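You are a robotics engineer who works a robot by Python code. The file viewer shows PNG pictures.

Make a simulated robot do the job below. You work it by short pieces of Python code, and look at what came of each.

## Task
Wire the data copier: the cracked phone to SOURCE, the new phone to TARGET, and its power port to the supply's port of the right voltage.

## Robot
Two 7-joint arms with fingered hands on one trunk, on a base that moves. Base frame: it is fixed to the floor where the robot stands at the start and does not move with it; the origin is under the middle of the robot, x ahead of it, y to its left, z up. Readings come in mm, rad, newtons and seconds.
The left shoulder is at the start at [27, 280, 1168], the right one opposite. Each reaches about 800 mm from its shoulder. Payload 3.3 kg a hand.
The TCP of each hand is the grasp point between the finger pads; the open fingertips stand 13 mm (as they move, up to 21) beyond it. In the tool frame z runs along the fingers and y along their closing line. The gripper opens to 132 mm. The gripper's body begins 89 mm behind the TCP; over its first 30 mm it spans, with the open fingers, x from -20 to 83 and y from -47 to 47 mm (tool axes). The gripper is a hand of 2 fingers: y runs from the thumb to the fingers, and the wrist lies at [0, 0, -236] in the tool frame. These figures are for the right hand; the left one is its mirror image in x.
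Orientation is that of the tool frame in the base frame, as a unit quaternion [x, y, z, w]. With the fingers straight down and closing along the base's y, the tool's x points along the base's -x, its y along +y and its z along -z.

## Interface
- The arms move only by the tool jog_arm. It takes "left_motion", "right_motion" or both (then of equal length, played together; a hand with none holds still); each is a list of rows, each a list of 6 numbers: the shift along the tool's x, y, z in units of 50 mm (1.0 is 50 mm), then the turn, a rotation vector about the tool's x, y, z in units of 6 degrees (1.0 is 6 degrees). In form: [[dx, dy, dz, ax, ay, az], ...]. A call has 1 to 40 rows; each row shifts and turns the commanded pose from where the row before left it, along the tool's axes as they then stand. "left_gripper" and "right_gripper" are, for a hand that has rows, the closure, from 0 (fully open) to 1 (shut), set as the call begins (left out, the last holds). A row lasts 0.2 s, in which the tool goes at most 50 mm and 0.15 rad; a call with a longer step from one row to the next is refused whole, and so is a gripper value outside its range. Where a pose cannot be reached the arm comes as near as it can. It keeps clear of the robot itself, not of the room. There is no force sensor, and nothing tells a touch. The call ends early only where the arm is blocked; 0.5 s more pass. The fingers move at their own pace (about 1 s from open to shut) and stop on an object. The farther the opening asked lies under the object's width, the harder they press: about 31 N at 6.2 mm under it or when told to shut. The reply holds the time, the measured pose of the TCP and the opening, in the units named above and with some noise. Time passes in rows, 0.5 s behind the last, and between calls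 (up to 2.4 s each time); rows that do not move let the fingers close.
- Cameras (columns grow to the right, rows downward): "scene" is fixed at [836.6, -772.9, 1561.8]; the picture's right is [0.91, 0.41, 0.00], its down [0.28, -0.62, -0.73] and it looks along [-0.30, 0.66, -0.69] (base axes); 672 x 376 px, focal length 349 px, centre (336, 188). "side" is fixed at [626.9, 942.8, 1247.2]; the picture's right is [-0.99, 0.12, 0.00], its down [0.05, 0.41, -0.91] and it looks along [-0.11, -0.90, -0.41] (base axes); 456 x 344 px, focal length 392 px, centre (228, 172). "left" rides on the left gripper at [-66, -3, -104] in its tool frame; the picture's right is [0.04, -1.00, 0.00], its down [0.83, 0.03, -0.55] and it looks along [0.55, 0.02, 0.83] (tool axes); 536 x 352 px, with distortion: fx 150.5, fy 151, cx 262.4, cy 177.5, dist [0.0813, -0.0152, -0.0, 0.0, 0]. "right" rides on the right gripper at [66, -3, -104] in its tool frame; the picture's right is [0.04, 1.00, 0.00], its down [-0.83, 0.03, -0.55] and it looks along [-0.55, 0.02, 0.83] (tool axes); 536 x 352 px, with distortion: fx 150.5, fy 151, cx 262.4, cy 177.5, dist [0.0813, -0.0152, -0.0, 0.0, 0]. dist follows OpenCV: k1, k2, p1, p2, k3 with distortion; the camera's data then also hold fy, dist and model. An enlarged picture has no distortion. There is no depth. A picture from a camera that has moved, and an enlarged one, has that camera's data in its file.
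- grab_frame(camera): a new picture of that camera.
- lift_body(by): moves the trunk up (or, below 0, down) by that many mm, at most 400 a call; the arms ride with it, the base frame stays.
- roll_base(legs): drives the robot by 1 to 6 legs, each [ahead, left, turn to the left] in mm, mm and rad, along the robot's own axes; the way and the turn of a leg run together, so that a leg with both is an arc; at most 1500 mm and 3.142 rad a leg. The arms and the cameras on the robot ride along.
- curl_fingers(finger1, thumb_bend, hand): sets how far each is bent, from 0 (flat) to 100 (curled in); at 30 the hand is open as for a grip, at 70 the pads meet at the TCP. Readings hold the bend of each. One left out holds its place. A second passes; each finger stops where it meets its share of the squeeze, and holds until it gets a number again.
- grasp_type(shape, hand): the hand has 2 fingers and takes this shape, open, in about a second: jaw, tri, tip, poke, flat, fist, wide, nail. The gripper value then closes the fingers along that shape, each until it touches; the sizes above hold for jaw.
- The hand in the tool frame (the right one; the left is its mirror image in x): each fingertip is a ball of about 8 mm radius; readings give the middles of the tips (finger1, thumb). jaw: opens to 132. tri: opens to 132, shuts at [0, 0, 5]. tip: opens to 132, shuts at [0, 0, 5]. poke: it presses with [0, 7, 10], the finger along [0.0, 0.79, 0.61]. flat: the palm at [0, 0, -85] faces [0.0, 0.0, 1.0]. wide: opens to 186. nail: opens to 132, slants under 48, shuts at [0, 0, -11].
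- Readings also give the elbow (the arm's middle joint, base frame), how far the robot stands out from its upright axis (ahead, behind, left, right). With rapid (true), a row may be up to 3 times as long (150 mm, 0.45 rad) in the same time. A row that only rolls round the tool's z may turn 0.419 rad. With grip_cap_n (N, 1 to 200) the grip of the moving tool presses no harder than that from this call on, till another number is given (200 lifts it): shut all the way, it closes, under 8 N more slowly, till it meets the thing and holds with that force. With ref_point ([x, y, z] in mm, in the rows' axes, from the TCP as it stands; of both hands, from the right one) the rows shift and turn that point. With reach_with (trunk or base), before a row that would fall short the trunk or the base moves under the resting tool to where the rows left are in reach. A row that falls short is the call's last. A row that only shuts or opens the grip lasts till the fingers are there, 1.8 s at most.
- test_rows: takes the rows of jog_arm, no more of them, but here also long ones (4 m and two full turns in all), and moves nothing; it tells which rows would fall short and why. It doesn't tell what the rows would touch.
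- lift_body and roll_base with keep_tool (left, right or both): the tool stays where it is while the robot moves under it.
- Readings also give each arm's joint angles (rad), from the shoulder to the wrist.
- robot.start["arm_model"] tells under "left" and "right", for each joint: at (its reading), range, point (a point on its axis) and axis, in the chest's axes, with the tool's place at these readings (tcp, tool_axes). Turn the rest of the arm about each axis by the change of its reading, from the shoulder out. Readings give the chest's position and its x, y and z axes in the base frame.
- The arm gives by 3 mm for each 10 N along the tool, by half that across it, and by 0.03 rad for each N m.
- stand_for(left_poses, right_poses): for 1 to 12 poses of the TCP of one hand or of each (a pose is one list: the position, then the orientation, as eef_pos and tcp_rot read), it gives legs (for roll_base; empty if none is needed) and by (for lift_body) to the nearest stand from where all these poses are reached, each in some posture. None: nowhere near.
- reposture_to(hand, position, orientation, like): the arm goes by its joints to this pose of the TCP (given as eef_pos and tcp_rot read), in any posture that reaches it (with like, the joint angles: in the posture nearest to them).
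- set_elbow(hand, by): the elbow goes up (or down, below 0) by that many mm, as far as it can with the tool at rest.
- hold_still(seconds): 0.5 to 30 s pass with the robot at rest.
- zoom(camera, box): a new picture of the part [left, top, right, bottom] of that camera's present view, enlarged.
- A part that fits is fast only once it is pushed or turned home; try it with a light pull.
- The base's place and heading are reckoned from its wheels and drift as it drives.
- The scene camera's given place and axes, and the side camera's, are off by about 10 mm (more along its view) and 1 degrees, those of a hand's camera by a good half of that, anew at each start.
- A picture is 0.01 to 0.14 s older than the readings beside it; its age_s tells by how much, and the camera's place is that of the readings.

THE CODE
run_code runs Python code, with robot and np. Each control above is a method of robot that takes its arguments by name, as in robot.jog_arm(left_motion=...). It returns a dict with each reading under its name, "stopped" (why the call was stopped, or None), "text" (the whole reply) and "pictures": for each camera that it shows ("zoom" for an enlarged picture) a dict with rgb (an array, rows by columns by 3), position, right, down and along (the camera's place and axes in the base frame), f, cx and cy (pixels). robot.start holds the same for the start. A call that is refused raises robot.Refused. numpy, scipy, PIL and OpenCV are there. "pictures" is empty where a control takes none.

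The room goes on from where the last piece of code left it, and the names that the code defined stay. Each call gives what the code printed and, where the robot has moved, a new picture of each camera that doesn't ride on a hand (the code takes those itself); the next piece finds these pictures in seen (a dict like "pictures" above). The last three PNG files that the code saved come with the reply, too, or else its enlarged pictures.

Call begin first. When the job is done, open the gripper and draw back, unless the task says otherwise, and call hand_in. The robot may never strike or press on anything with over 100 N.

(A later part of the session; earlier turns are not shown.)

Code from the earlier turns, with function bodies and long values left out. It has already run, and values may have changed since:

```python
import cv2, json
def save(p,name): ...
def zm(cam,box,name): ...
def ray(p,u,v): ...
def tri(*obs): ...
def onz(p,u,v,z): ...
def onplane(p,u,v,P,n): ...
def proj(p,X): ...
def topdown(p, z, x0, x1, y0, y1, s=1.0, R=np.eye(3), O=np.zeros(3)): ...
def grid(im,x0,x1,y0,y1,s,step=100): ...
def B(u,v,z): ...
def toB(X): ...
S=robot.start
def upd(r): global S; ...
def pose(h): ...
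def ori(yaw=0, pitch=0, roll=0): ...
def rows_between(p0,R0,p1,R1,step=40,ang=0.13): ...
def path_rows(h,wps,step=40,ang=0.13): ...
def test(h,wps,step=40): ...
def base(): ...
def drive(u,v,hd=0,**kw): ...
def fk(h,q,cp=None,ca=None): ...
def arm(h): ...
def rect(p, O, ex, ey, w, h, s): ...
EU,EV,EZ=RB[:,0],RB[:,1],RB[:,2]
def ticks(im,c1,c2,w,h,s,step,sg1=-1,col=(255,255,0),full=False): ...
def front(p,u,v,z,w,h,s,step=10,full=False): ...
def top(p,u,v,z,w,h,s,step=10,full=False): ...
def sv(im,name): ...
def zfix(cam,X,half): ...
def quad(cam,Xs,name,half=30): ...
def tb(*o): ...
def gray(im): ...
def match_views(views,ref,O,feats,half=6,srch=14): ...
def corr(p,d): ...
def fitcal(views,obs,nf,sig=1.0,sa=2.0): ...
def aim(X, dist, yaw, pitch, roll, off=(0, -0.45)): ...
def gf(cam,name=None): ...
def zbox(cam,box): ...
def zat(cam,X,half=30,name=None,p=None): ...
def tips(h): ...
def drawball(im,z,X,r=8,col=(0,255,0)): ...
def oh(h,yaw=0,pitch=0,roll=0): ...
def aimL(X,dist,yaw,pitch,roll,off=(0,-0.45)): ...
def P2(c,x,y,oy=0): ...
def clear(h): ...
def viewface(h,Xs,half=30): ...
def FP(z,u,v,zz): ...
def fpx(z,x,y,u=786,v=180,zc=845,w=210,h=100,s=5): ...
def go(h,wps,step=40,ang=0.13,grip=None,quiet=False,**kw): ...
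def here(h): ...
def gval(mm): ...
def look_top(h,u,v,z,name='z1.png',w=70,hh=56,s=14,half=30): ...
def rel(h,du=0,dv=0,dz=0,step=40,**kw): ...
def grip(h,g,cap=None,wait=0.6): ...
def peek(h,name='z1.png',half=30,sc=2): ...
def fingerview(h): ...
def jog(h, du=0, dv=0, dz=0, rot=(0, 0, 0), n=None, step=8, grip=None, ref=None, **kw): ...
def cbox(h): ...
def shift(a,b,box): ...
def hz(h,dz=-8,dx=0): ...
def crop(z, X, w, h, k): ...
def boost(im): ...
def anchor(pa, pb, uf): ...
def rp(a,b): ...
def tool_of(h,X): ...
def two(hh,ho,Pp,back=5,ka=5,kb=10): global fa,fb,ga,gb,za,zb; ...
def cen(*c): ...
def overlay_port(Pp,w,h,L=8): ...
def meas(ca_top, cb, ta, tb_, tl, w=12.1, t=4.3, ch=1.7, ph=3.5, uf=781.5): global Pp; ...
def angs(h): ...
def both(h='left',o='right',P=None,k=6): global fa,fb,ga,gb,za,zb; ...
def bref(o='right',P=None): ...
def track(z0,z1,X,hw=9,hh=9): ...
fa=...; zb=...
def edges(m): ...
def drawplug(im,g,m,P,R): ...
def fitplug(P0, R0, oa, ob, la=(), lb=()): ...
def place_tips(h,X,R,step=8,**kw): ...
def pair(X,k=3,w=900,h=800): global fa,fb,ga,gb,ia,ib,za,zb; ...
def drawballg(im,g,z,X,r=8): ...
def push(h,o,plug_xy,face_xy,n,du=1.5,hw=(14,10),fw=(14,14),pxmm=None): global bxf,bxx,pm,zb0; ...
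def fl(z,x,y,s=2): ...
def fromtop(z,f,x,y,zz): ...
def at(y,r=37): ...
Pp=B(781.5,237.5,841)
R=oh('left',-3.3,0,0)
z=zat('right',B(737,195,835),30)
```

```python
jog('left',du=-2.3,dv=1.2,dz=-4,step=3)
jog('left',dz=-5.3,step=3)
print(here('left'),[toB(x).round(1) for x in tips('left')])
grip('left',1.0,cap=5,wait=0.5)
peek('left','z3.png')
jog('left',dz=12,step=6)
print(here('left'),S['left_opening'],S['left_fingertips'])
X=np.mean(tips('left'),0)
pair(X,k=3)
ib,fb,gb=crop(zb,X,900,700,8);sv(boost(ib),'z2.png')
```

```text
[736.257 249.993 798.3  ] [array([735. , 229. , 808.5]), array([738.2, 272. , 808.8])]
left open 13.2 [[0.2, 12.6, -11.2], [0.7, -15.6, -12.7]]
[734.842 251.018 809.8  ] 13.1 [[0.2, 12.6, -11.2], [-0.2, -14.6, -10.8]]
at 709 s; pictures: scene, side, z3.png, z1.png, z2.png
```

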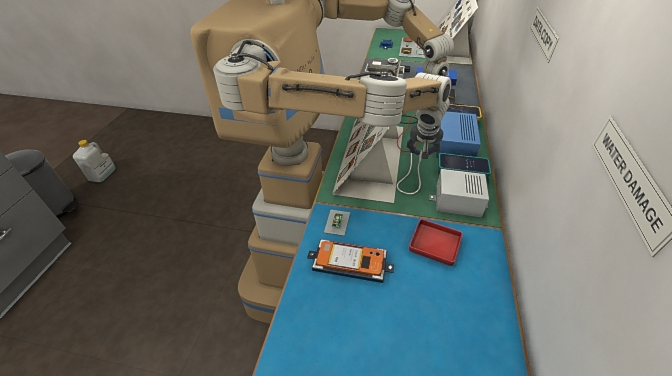

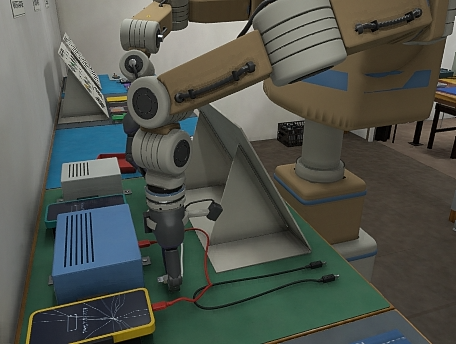

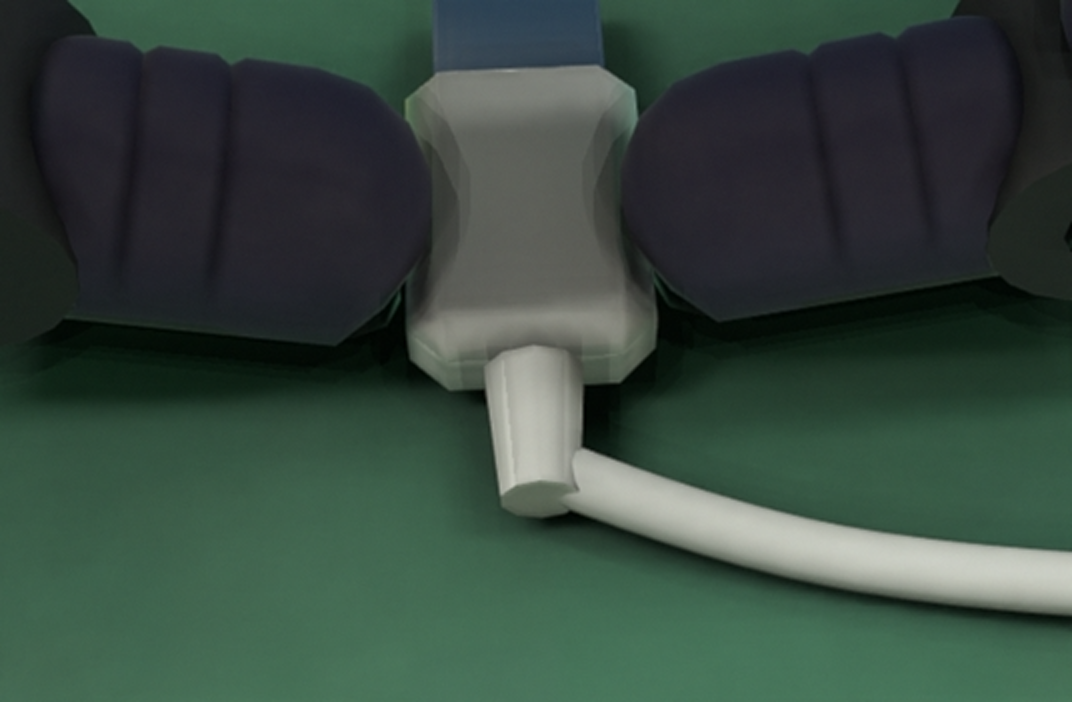

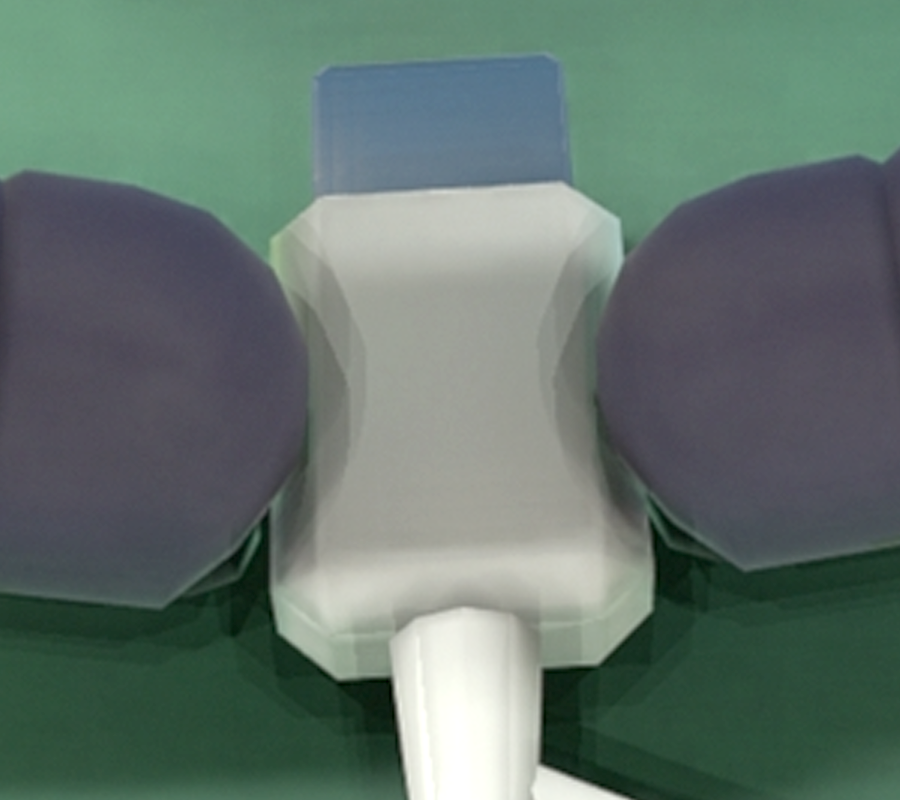

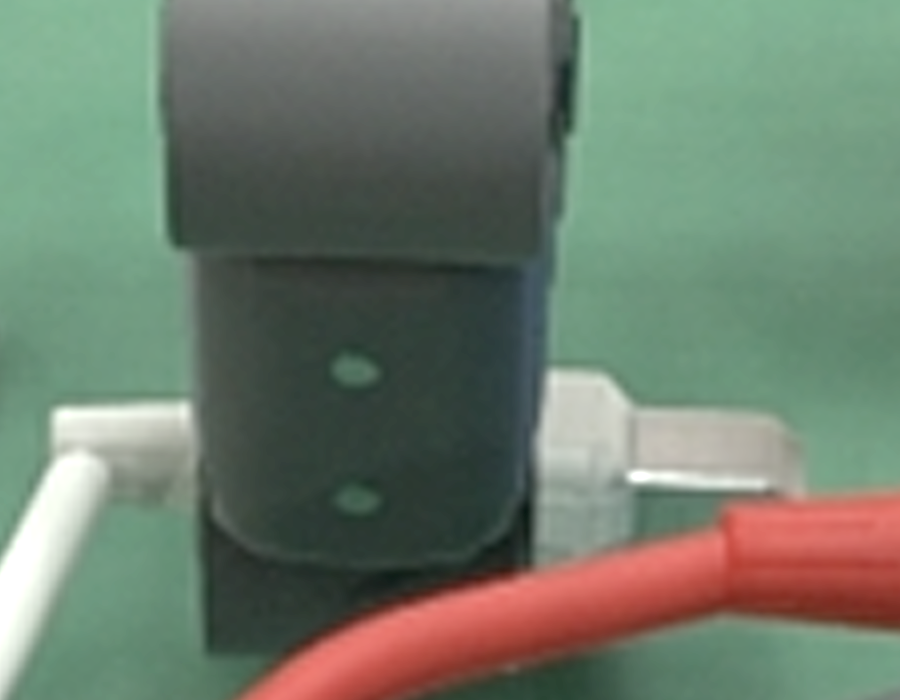

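```python
R=oh('left',-1.5,0,2.5)
go('left',[(B(738,248,834),R),(B(754,236.5,834.5),R)],step=6,ang=0.05)
print(S['left_opening'],S['left_fingertips'],toB(Pp))
two('left','right',Pp,back=8,ka=4,kb=10)
```

```text
left at B [754.1 235.6 834.6] err [ 0.1 -0.9  0.1] ang [ 0.2  0.4 -0.2] open 12.7
12.7 [[0.2, 12.6, -11.2], [-0.2, -14.6, -10.8]] [781.5 237.5 841. ]
at 711 s; pictures: scene, side, z1.png, z2.png
```

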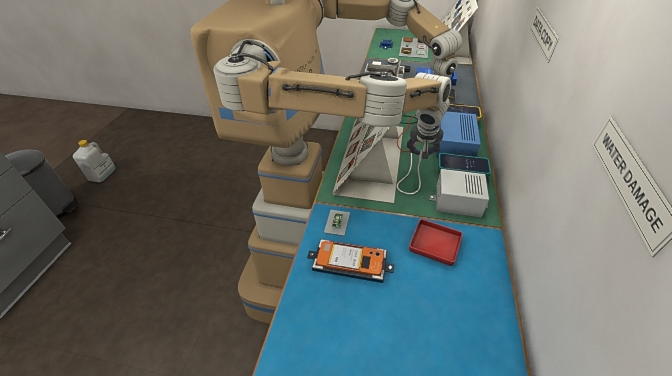

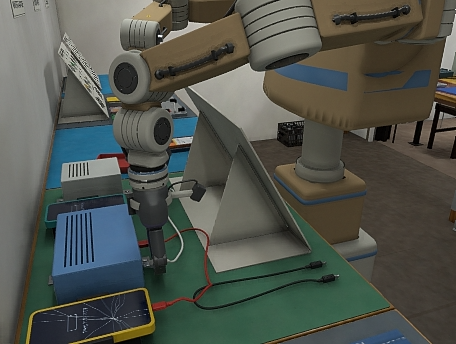

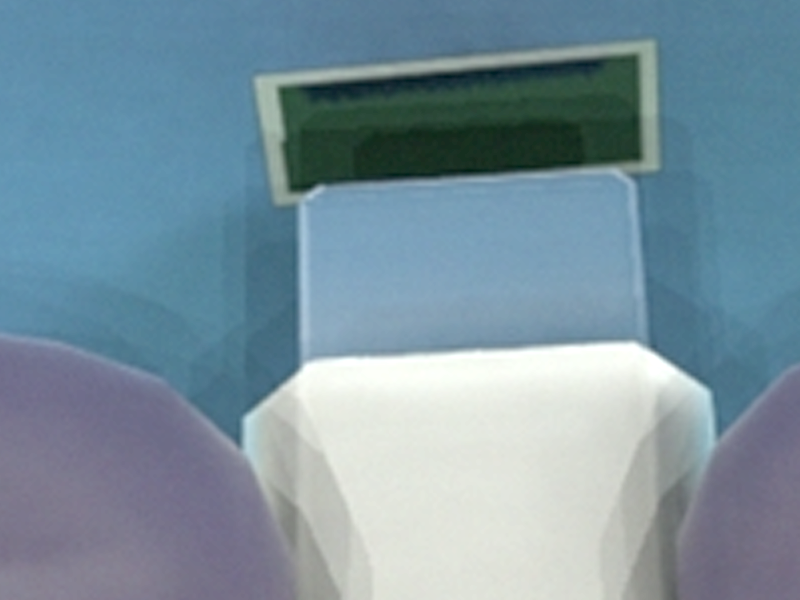

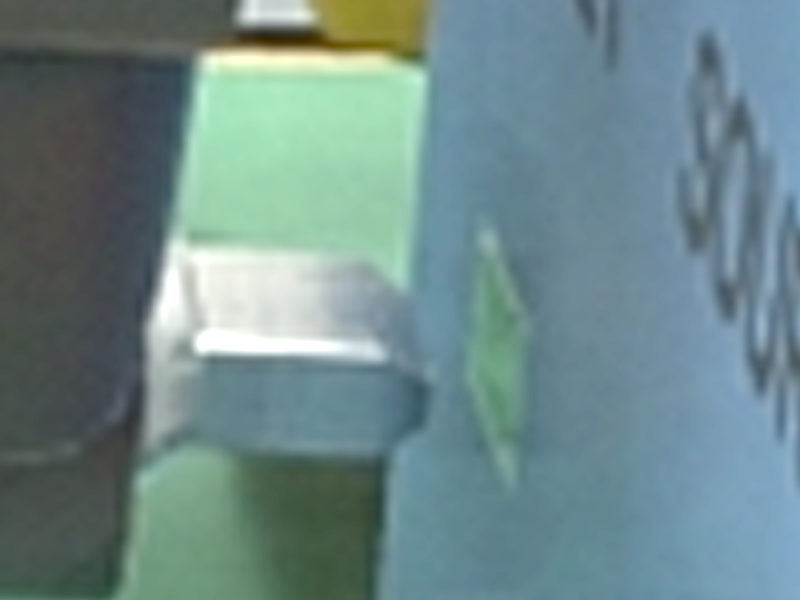

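```python
c=meas([(253,75),(657,39)],[(483,215),(532,320),(513,492),(466,372)],(638,181),(392,360),(300,203))
rp((648,343),(196,354))
print([toB(onplane(*fa(*q),B(781.5,0,0),EU)).round(2) for q in [(253,75),(657,39),(273,208),(660,171)]])
```

```text
port [781.5 234.8 841.2] tip centre rel (u,v,z) [-3.08 -0.07 -0.7 ] res [0.1, 0.1] width 12.19 skew -0.59
[-12.95  -5.84   1.55] [0.3, 0.3]
[array([781.5 , 242.1 , 844.76]), array([781.5 , 227.43, 844.73]), array([781.5 , 242.15, 837.68]), array([781.5 , 227.47, 837.79])]
at 711 s; pictures: none, as the robot has not moved
```

```python
P,R=pose('left');ref=R.T@(Pp-EU*3-P)
jog('left',du=2.2,dz=0.7,rot=(0,0,2),ref=ref,step=1.5)
two('left','right',Pp,back=8,ka=4,kb=10)
print(here('left'),S['left_opening'],S['left_fingertips'])
```

```text
[757.066 235.119 836.2  ] 12.7 [[0.2, 12.6, -11.2], [-0.2, -14.6, -10.8]]
at 712 s; pictures: scene, side, z1.png, z2.png
```

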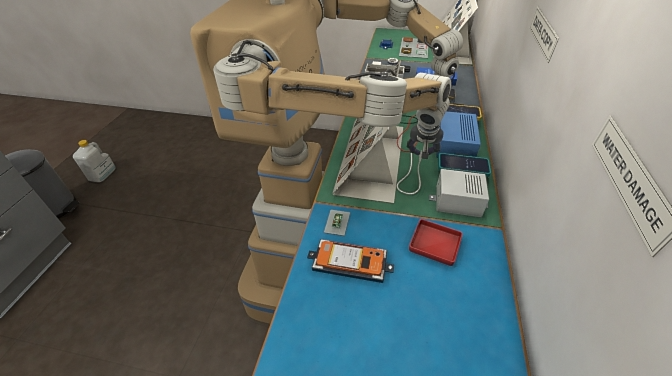

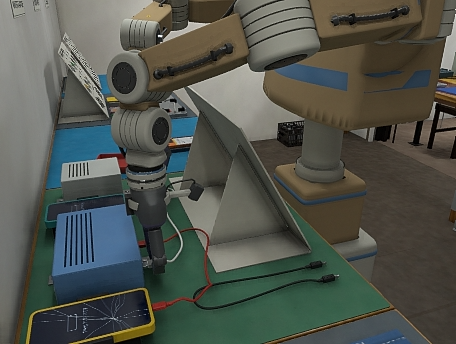

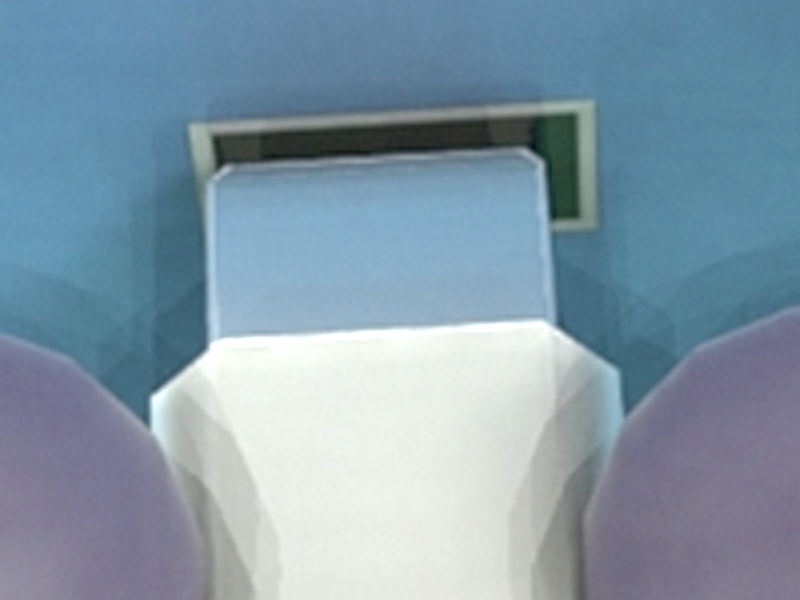

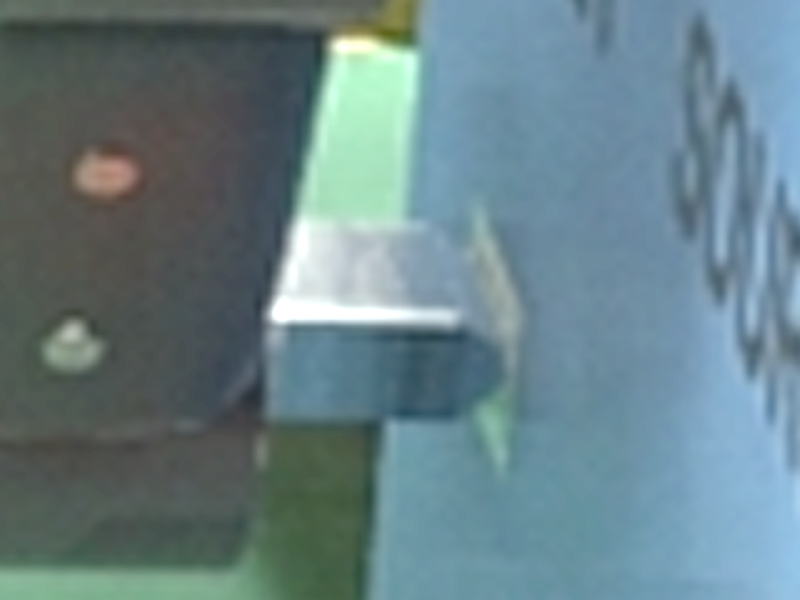

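```python
c=meas([(189,125),(597,99)],[(476,198),(525,303),(506,475),(459,355)],(545,160),(466,328),(207,181))
rp((555,321),(272,323))
```

```text
port [781.5 234.8 838.8] tip centre rel (u,v,z) [ 0.16  0.73 -0.17] res [0.2, 0.2] width 12.4 skew -0.23
[-9.57 -5.46  2.1 ] [0.3, 0.3]
at 712 s; pictures: none, as the robot has not moved
```

```python
jog('left',du=1.8,dv=-0.8,dz=0.1,step=0.7)
two('left','right',Pp,back=8,ka=4,kb=10)
print(here('left'),S['left_opening'],S['left_fingertips'])
```

```text
[760.617 234.038 835.6  ] 12.7 [[-0.5, 12.5, -11.6], [-0.2, -14.6, -10.8]]
at 713 s; pictures: scene, side, z1.png, z2.png
```

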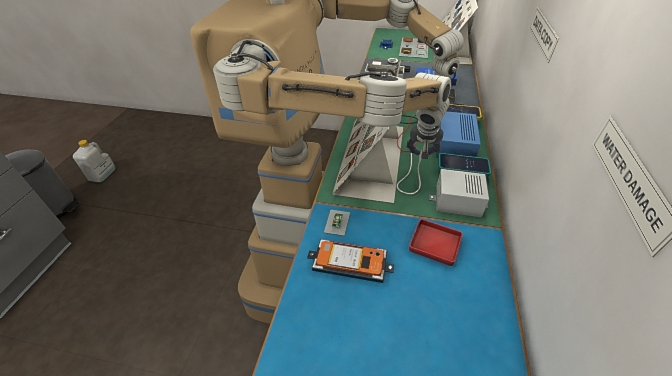

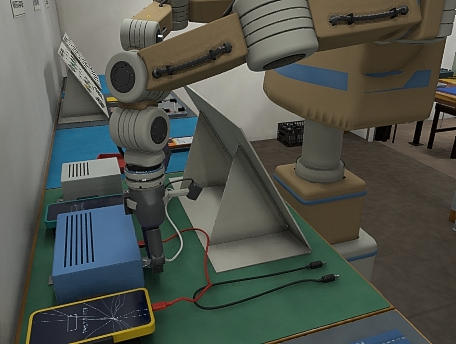

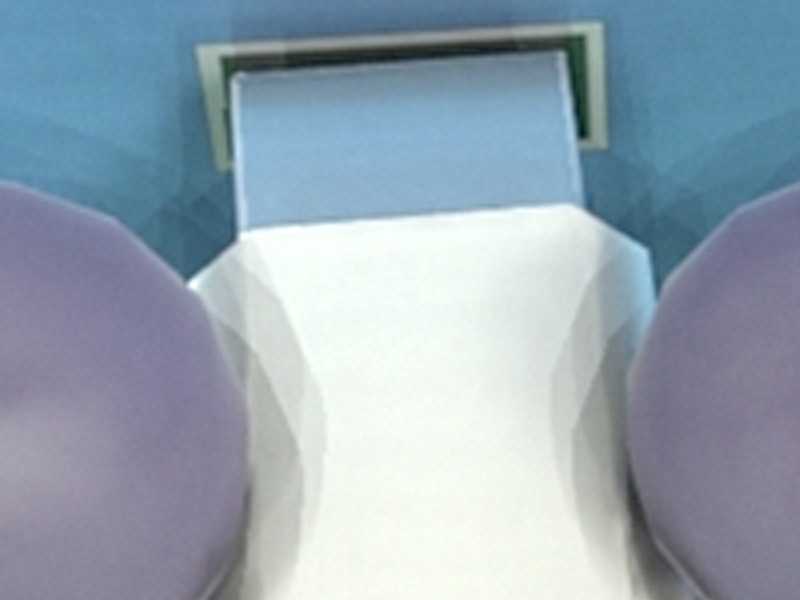

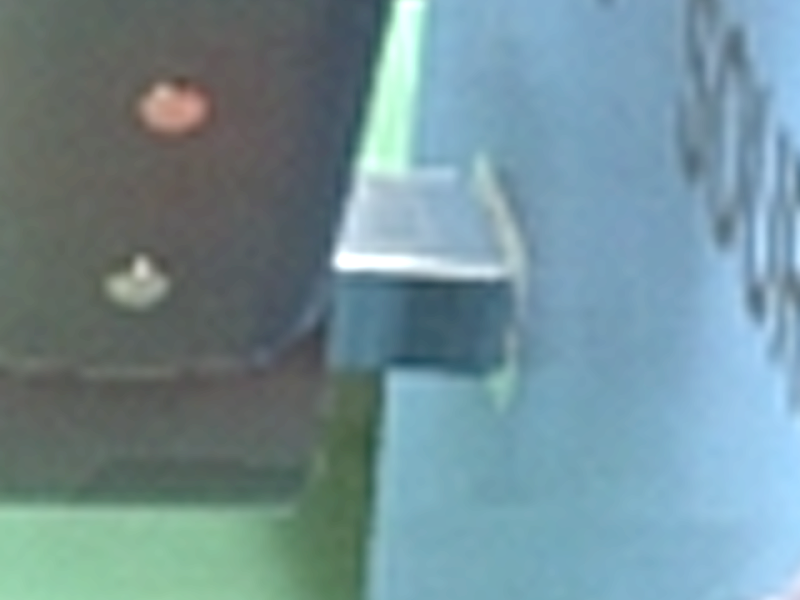

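```python
jog('left',du=1.5,step=0.75)
jog('left',du=1.5,step=0.75)
two('left','right',Pp,back=8,ka=4,kb=10)
print(here('left'),S['left_opening'],S['left_fingertips'])
```

```text
[760.842 234.603 835.3  ] 12.7 [[-0.5, 12.5, -11.6], [0.3, -15.7, -12.4]]
at 715 s; pictures: scene, side, z1.png, z2.png
```

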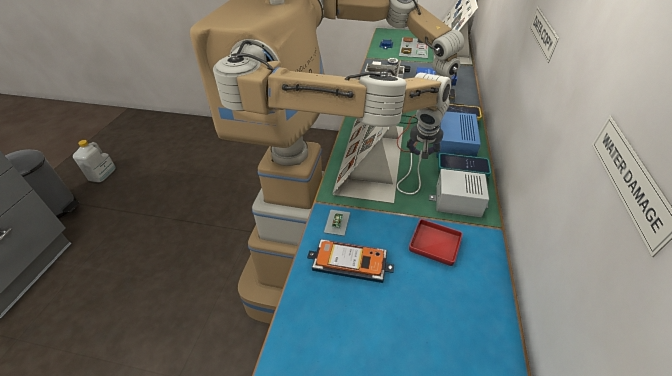

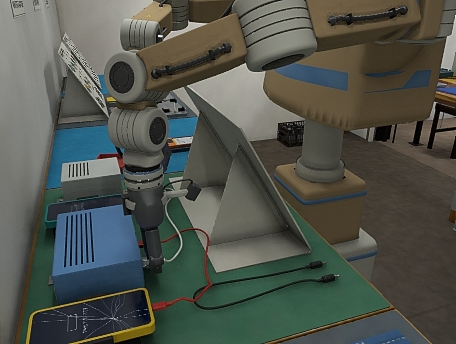

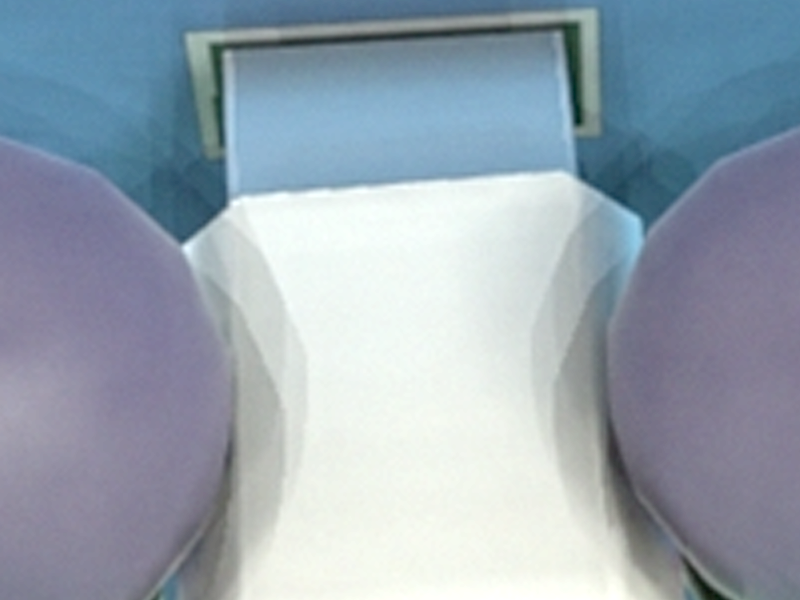

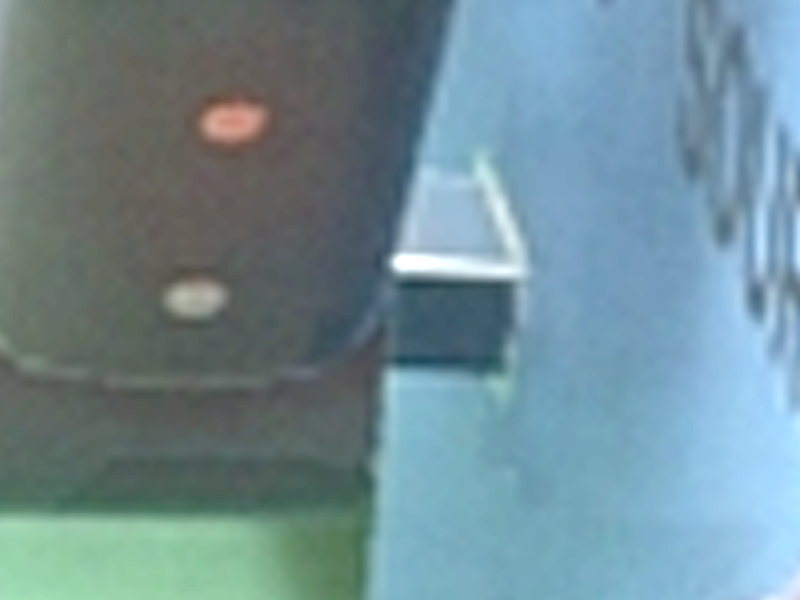

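```python
grip('left',1.0,cap=12,wait=0.5)
jog('left',du=1.5,step=0.75)
two('left','right',Pp,back=8,ka=4,kb=10)
print(here('left'),S['left_opening'],S['left_fingertips'])
```

```text
left open 11.6 [[-1.1, 12.7, -11.1], [-0.1, -14.0, -13.1]]
[762.983 233.624 834.6  ] 11.5 [[-1.1, 12.7, -11.1], [-0.1, -14.0, -13.1]]
at 717 s; pictures: scene, side, z1.png, z2.png
```

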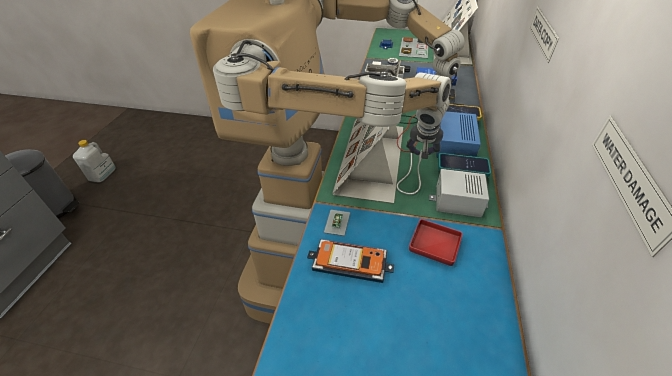

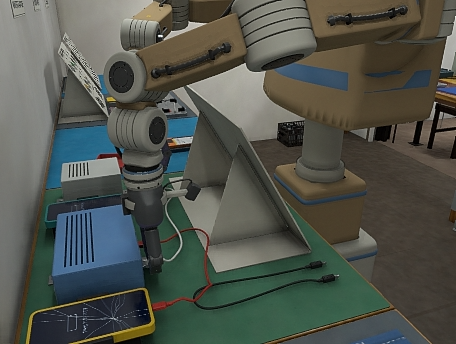

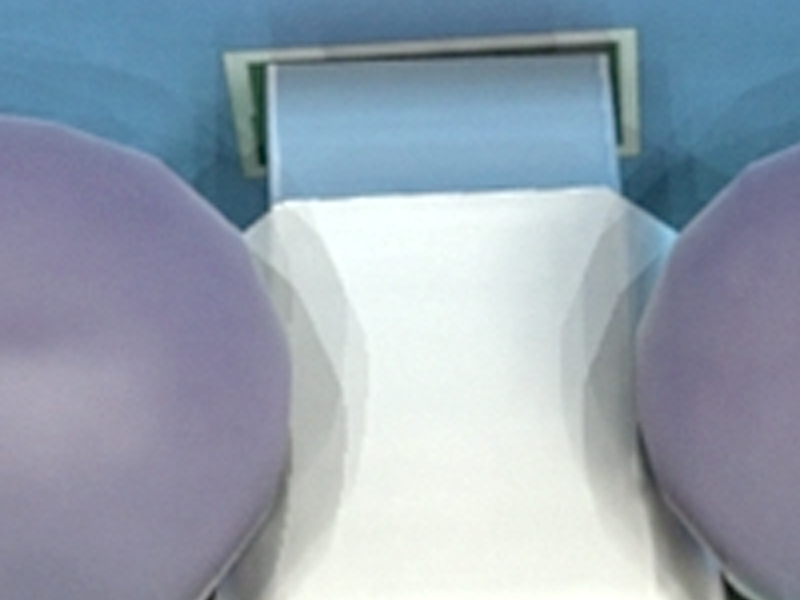

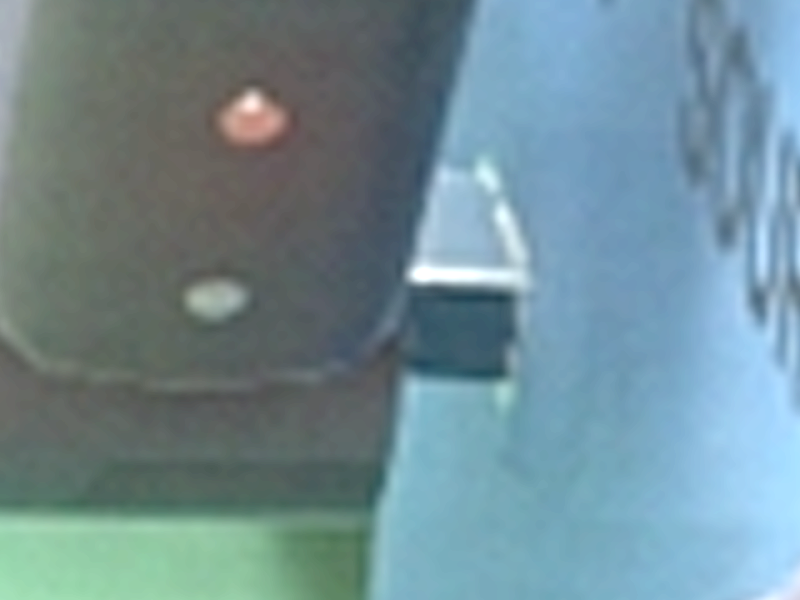

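```python
jog('left',du=1.5,step=0.75)
jog('left',du=1.5,step=0.75)
two('left','right',Pp,back=8,ka=4,kb=10)
print(here('left'),S['left_opening'],S['left_fingertips'])
```

```text
[766.267 234.136 836.7  ] 11.3 [[-1.1, 12.7, -11.1], [-0.1, -14.0, -13.1]]
at 719 s; pictures: scene, side, z1.png, z2.png
```

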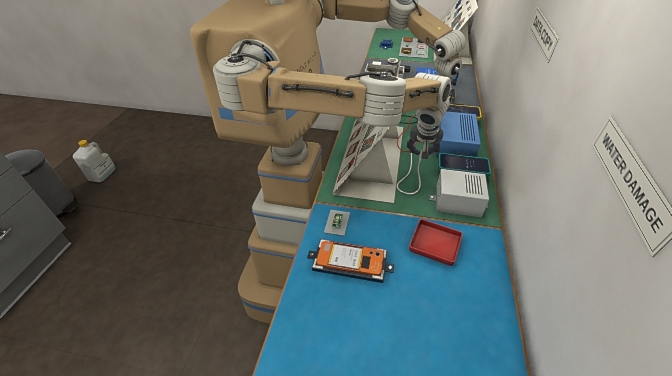

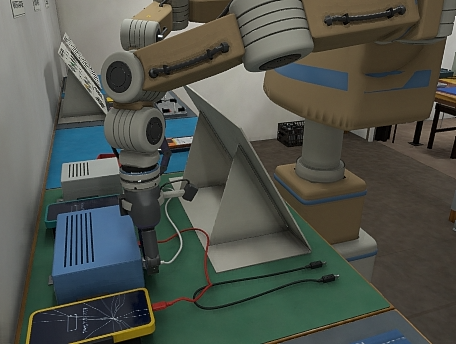

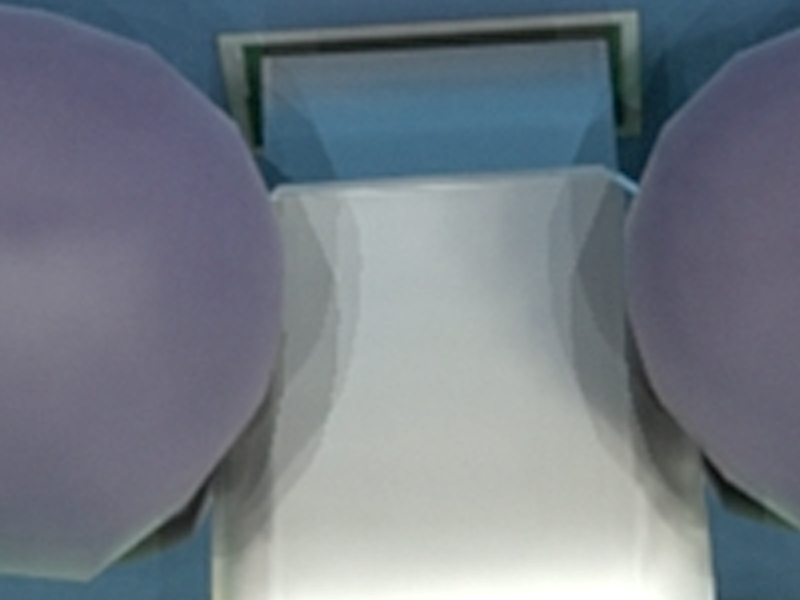

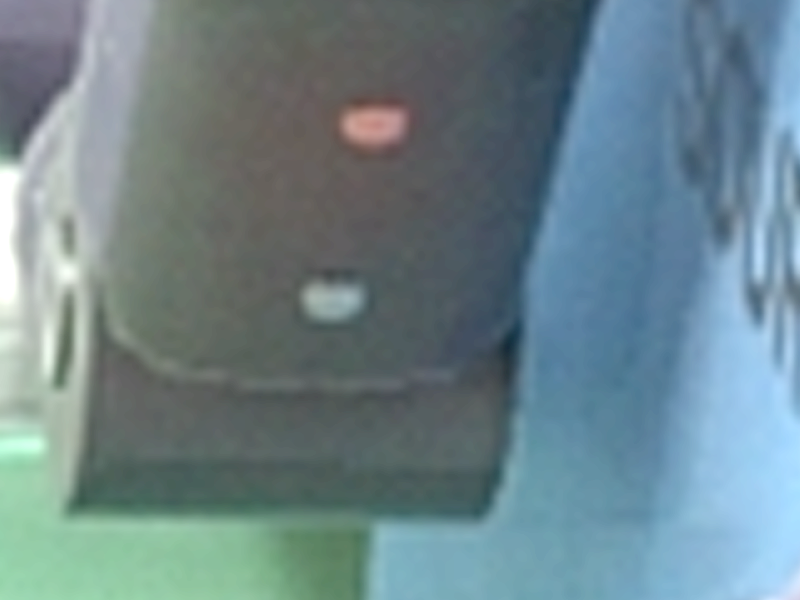

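```python
jog('left',du=-1,step=1)
grip('left',gval(26),cap=10,wait=0.8)
jog('left',du=-5,dz=45,step=6)
upd(robot.grasp_type(shape='jaw',hand='left'))
grip('left',gval(26),wait=0.8)
go('left',[(B(758,234.8,862),oh('left',0,0,0))],step=8)
both('left','right')
```

```text
left open 25.2 [[-0.1, 20.8, -10.3], [0.2, -22.0, -11.7]]
left open 25.3 [[0.4, 20.3, 4.7], [0.1, -20.5, 5.2]]
left at B [757.6 233.7 860.4] err [-0.4 -1.1 -1.6] ang [ 0.6 -0.2  0.2] open 25.3
[757.57  233.678 860.4  ] 25.3 [[0.4, 20.3, 4.7], [0.1, -20.5, 5.2]] [ 0.56 -0.18  0.22]
at 729 s; pictures: scene, side, z1.png, z2.png
```

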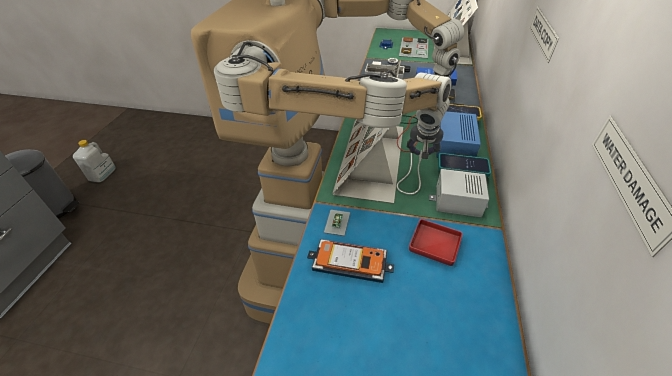

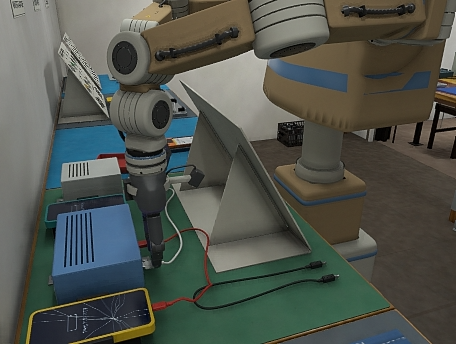

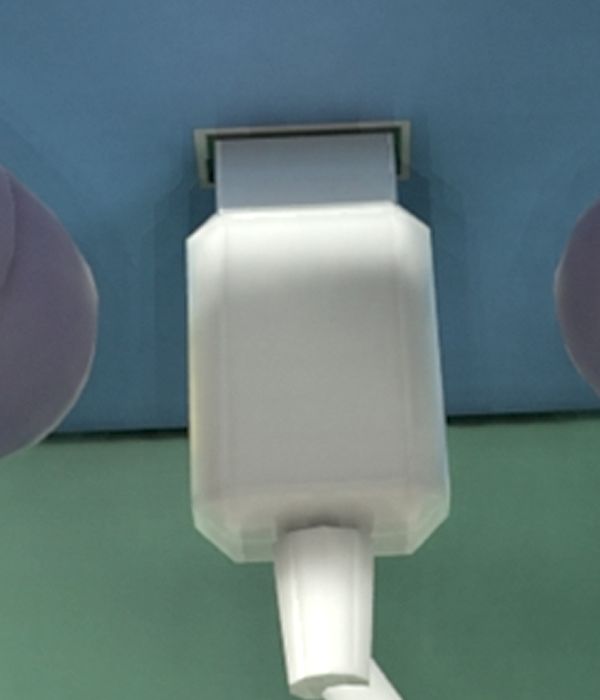

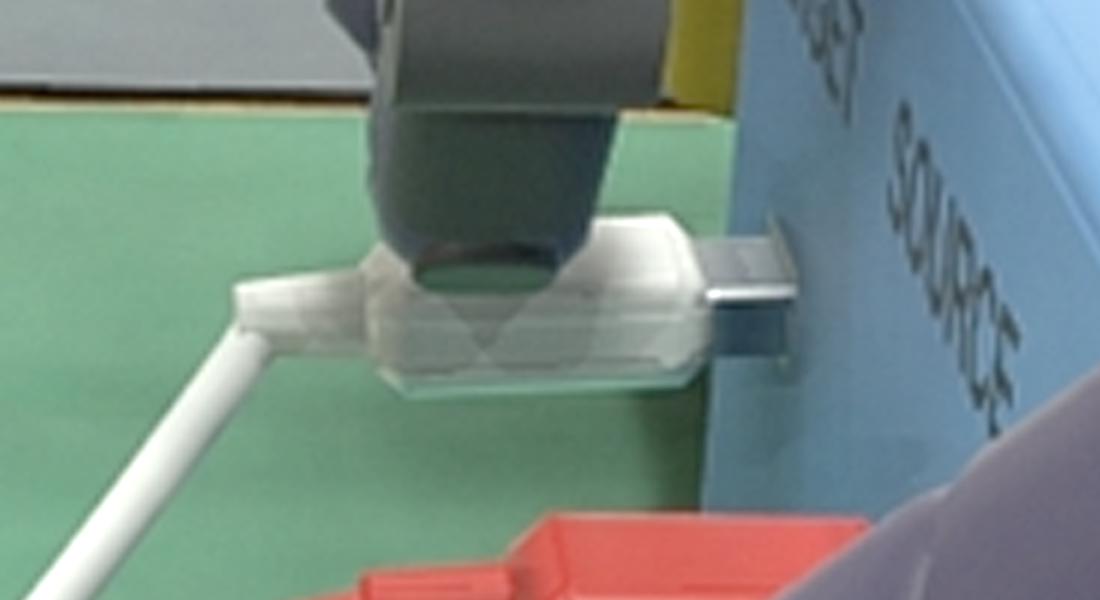

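```python
T1=tb(fa(330,690),fb(238,305));T2=tb(fa(395,137),fb(792,290))
print(toB(onplane(*fa(194,129),B(781.5,0,0),EU)),toB(onplane(*fa(411,121),B(781.5,0,0),EU)))
jog('left',du=2,dv=0.3,dz=-15.5,step=4)
both('left','right')
print([toB(x).round(1) for x in tips('left')])
```

```text
[741.4 233.6 839.2] [1.9, 1.9]
[778.8 227.7 843.4] [2.0, 2.0]
[781.5   241.255 844.895] [781.5   226.668 844.781]
[758.462 233.075 845.9  ] 25.3 [[0.4, 20.3, 4.7], [0.1, -20.5, 5.2]] [ 0.56 -0.18  0.22]
[array([759. , 212.8, 841. ]), array([758.5, 253.6, 840.9])]
at 730 s; pictures: scene, side, z1.png, z2.png
```

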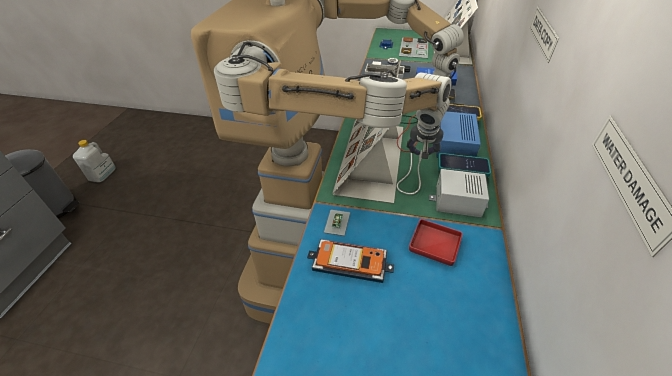

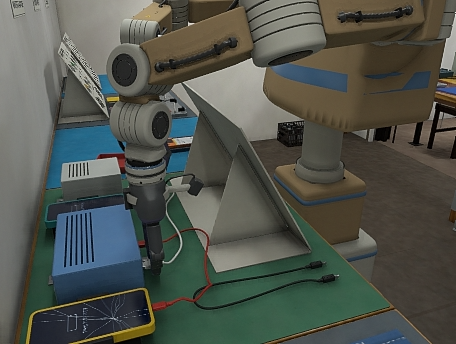

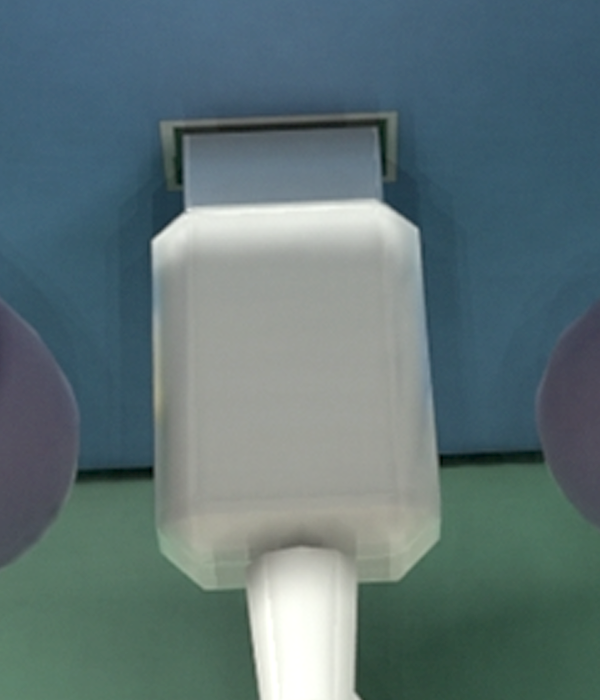

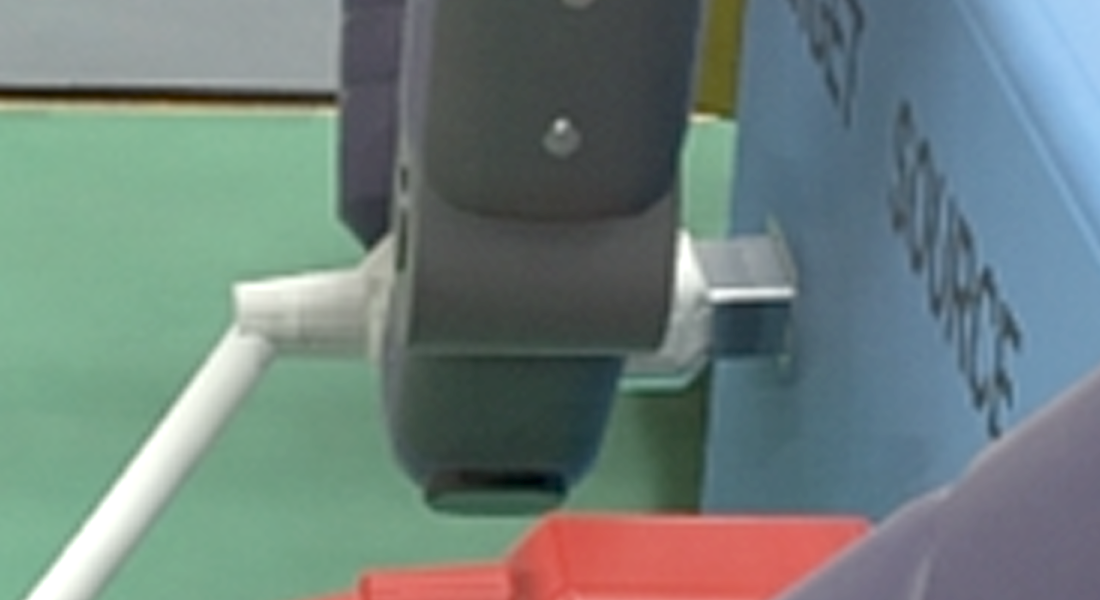

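```python
jog('left',dv=0.6,dz=-1,step=1)
grip('left',1.0,cap=12,wait=0.6)
grip('left',1.0,cap=28,wait=0.6)
jog('left',dz=0.6,step=1)
both('left','right')
push('left','right',(290,312),(930,220),5)
both('left','right')
```

```text
left open 11.7 [[0.2, 12.8, 4.7], [0.4, -13.0, 4.4]]
left open 11.1 [[0.2, 12.8, 4.7], [0.4, -13.0, 4.4]]
[759.249 234.336 845.2  ] 11.1 [[0.2, 12.8, 4.7], [0.4, -13.0, 4.4]] [ 0.56 -0.18  0.33]
[760.5 234.8 846.3] plug -0.14 (0.28, 3.34, 0.96) (-0.06, 0.0, 0.98)
[760.8 234.6 846.1] plug -0.18 (0.53, 2.06, 0.95) (0.09, -0.18, 0.97)
[761.  234.8 845.9] plug 0.05 (-0.15, 1.53, 0.95) (-0.03, -0.26, 0.99)
[760.7 235.3 845.5] plug 0.7 (-1.79, 2.07, 0.97) (-0.12, -0.3, 0.94)
[761.6 234.4 845.5] plug 3.01 (-7.18, 0.87, 0.97) (0.01, -0.29, 0.98)
[761.624 234.432 845.5  ] 11.2 [[0.2, 12.8, 4.7], [-0.4, -12.4, 3.9]] [ 0.15  0.33 -0.01]
at 741 s; pictures: scene, side, z1.png, z2.png
```

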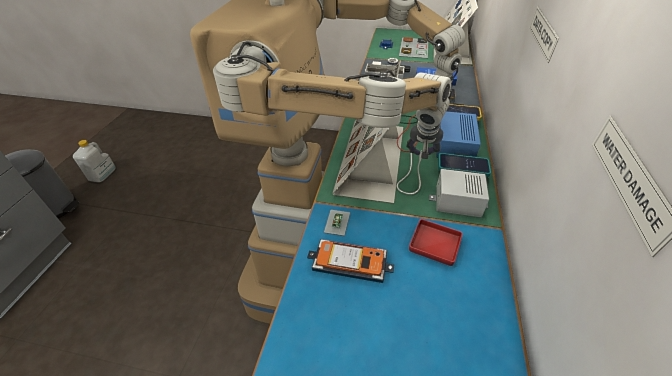

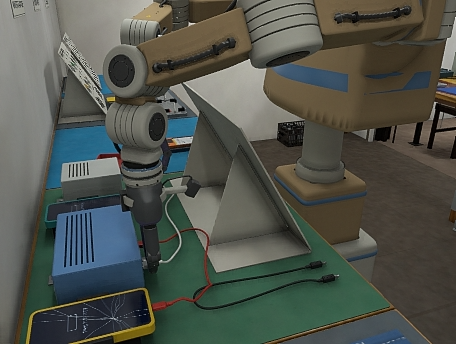

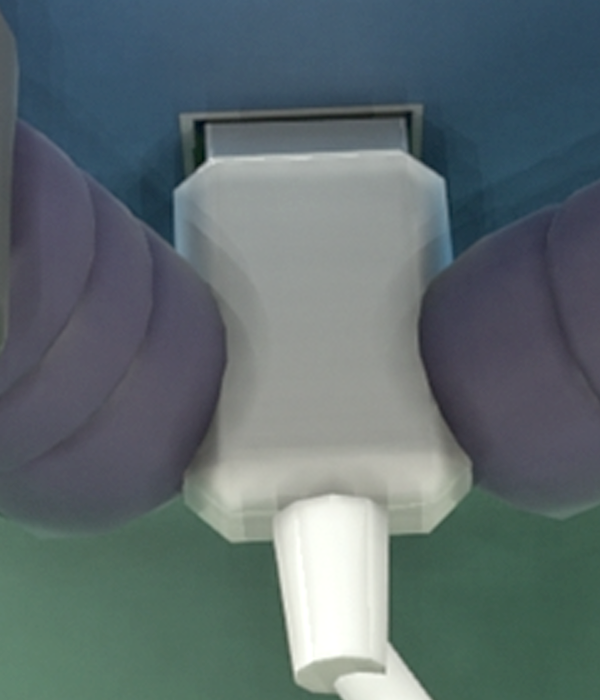

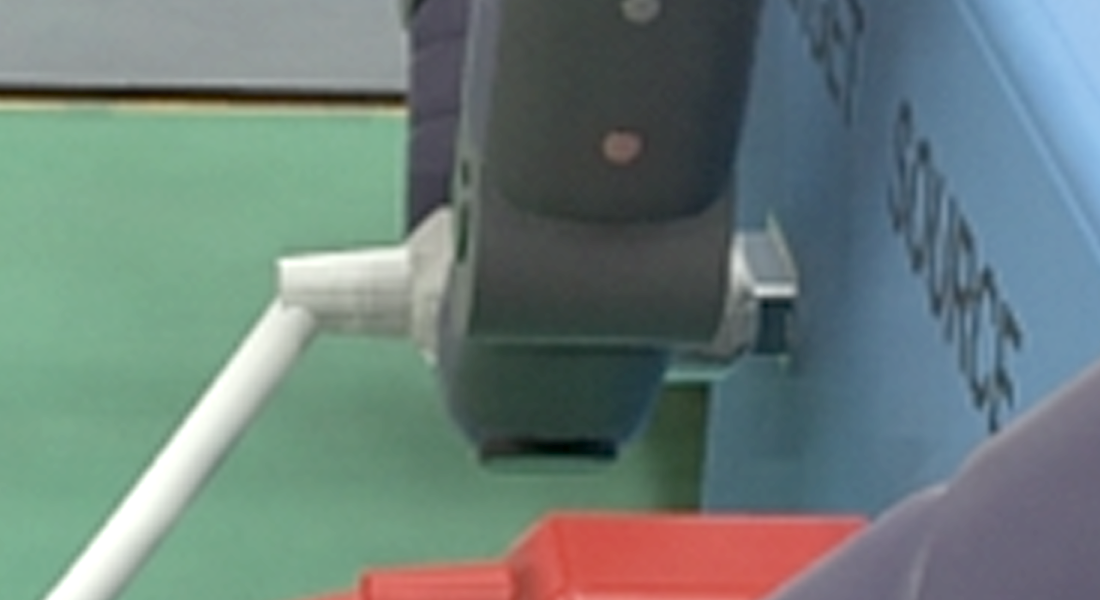

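```python
push('left','right',None,None,3)
both('left','right')
```

```text
[765.7 234.6 845.3] plug 4.58 (-10.95, 2.45, 0.94) (-0.02, -0.27, 0.95)
[767.3 234.1 845.7] plug 4.99 (-11.95, 0.96, 0.96) (-0.03, -0.46, 0.92)
[767.6 234.2 845.6] plug 5.05 (-12.24, 0.94, 0.95) (-0.18, -0.54, 0.87)
[767.601 234.152 845.6  ] 11.2 [[0.2, 12.8, 4.7], [0.2, -12.5, 4.0]] [ 0.18  0.56 -0.01]
at 745 s; pictures: scene, side, z1.png, z2.png
```

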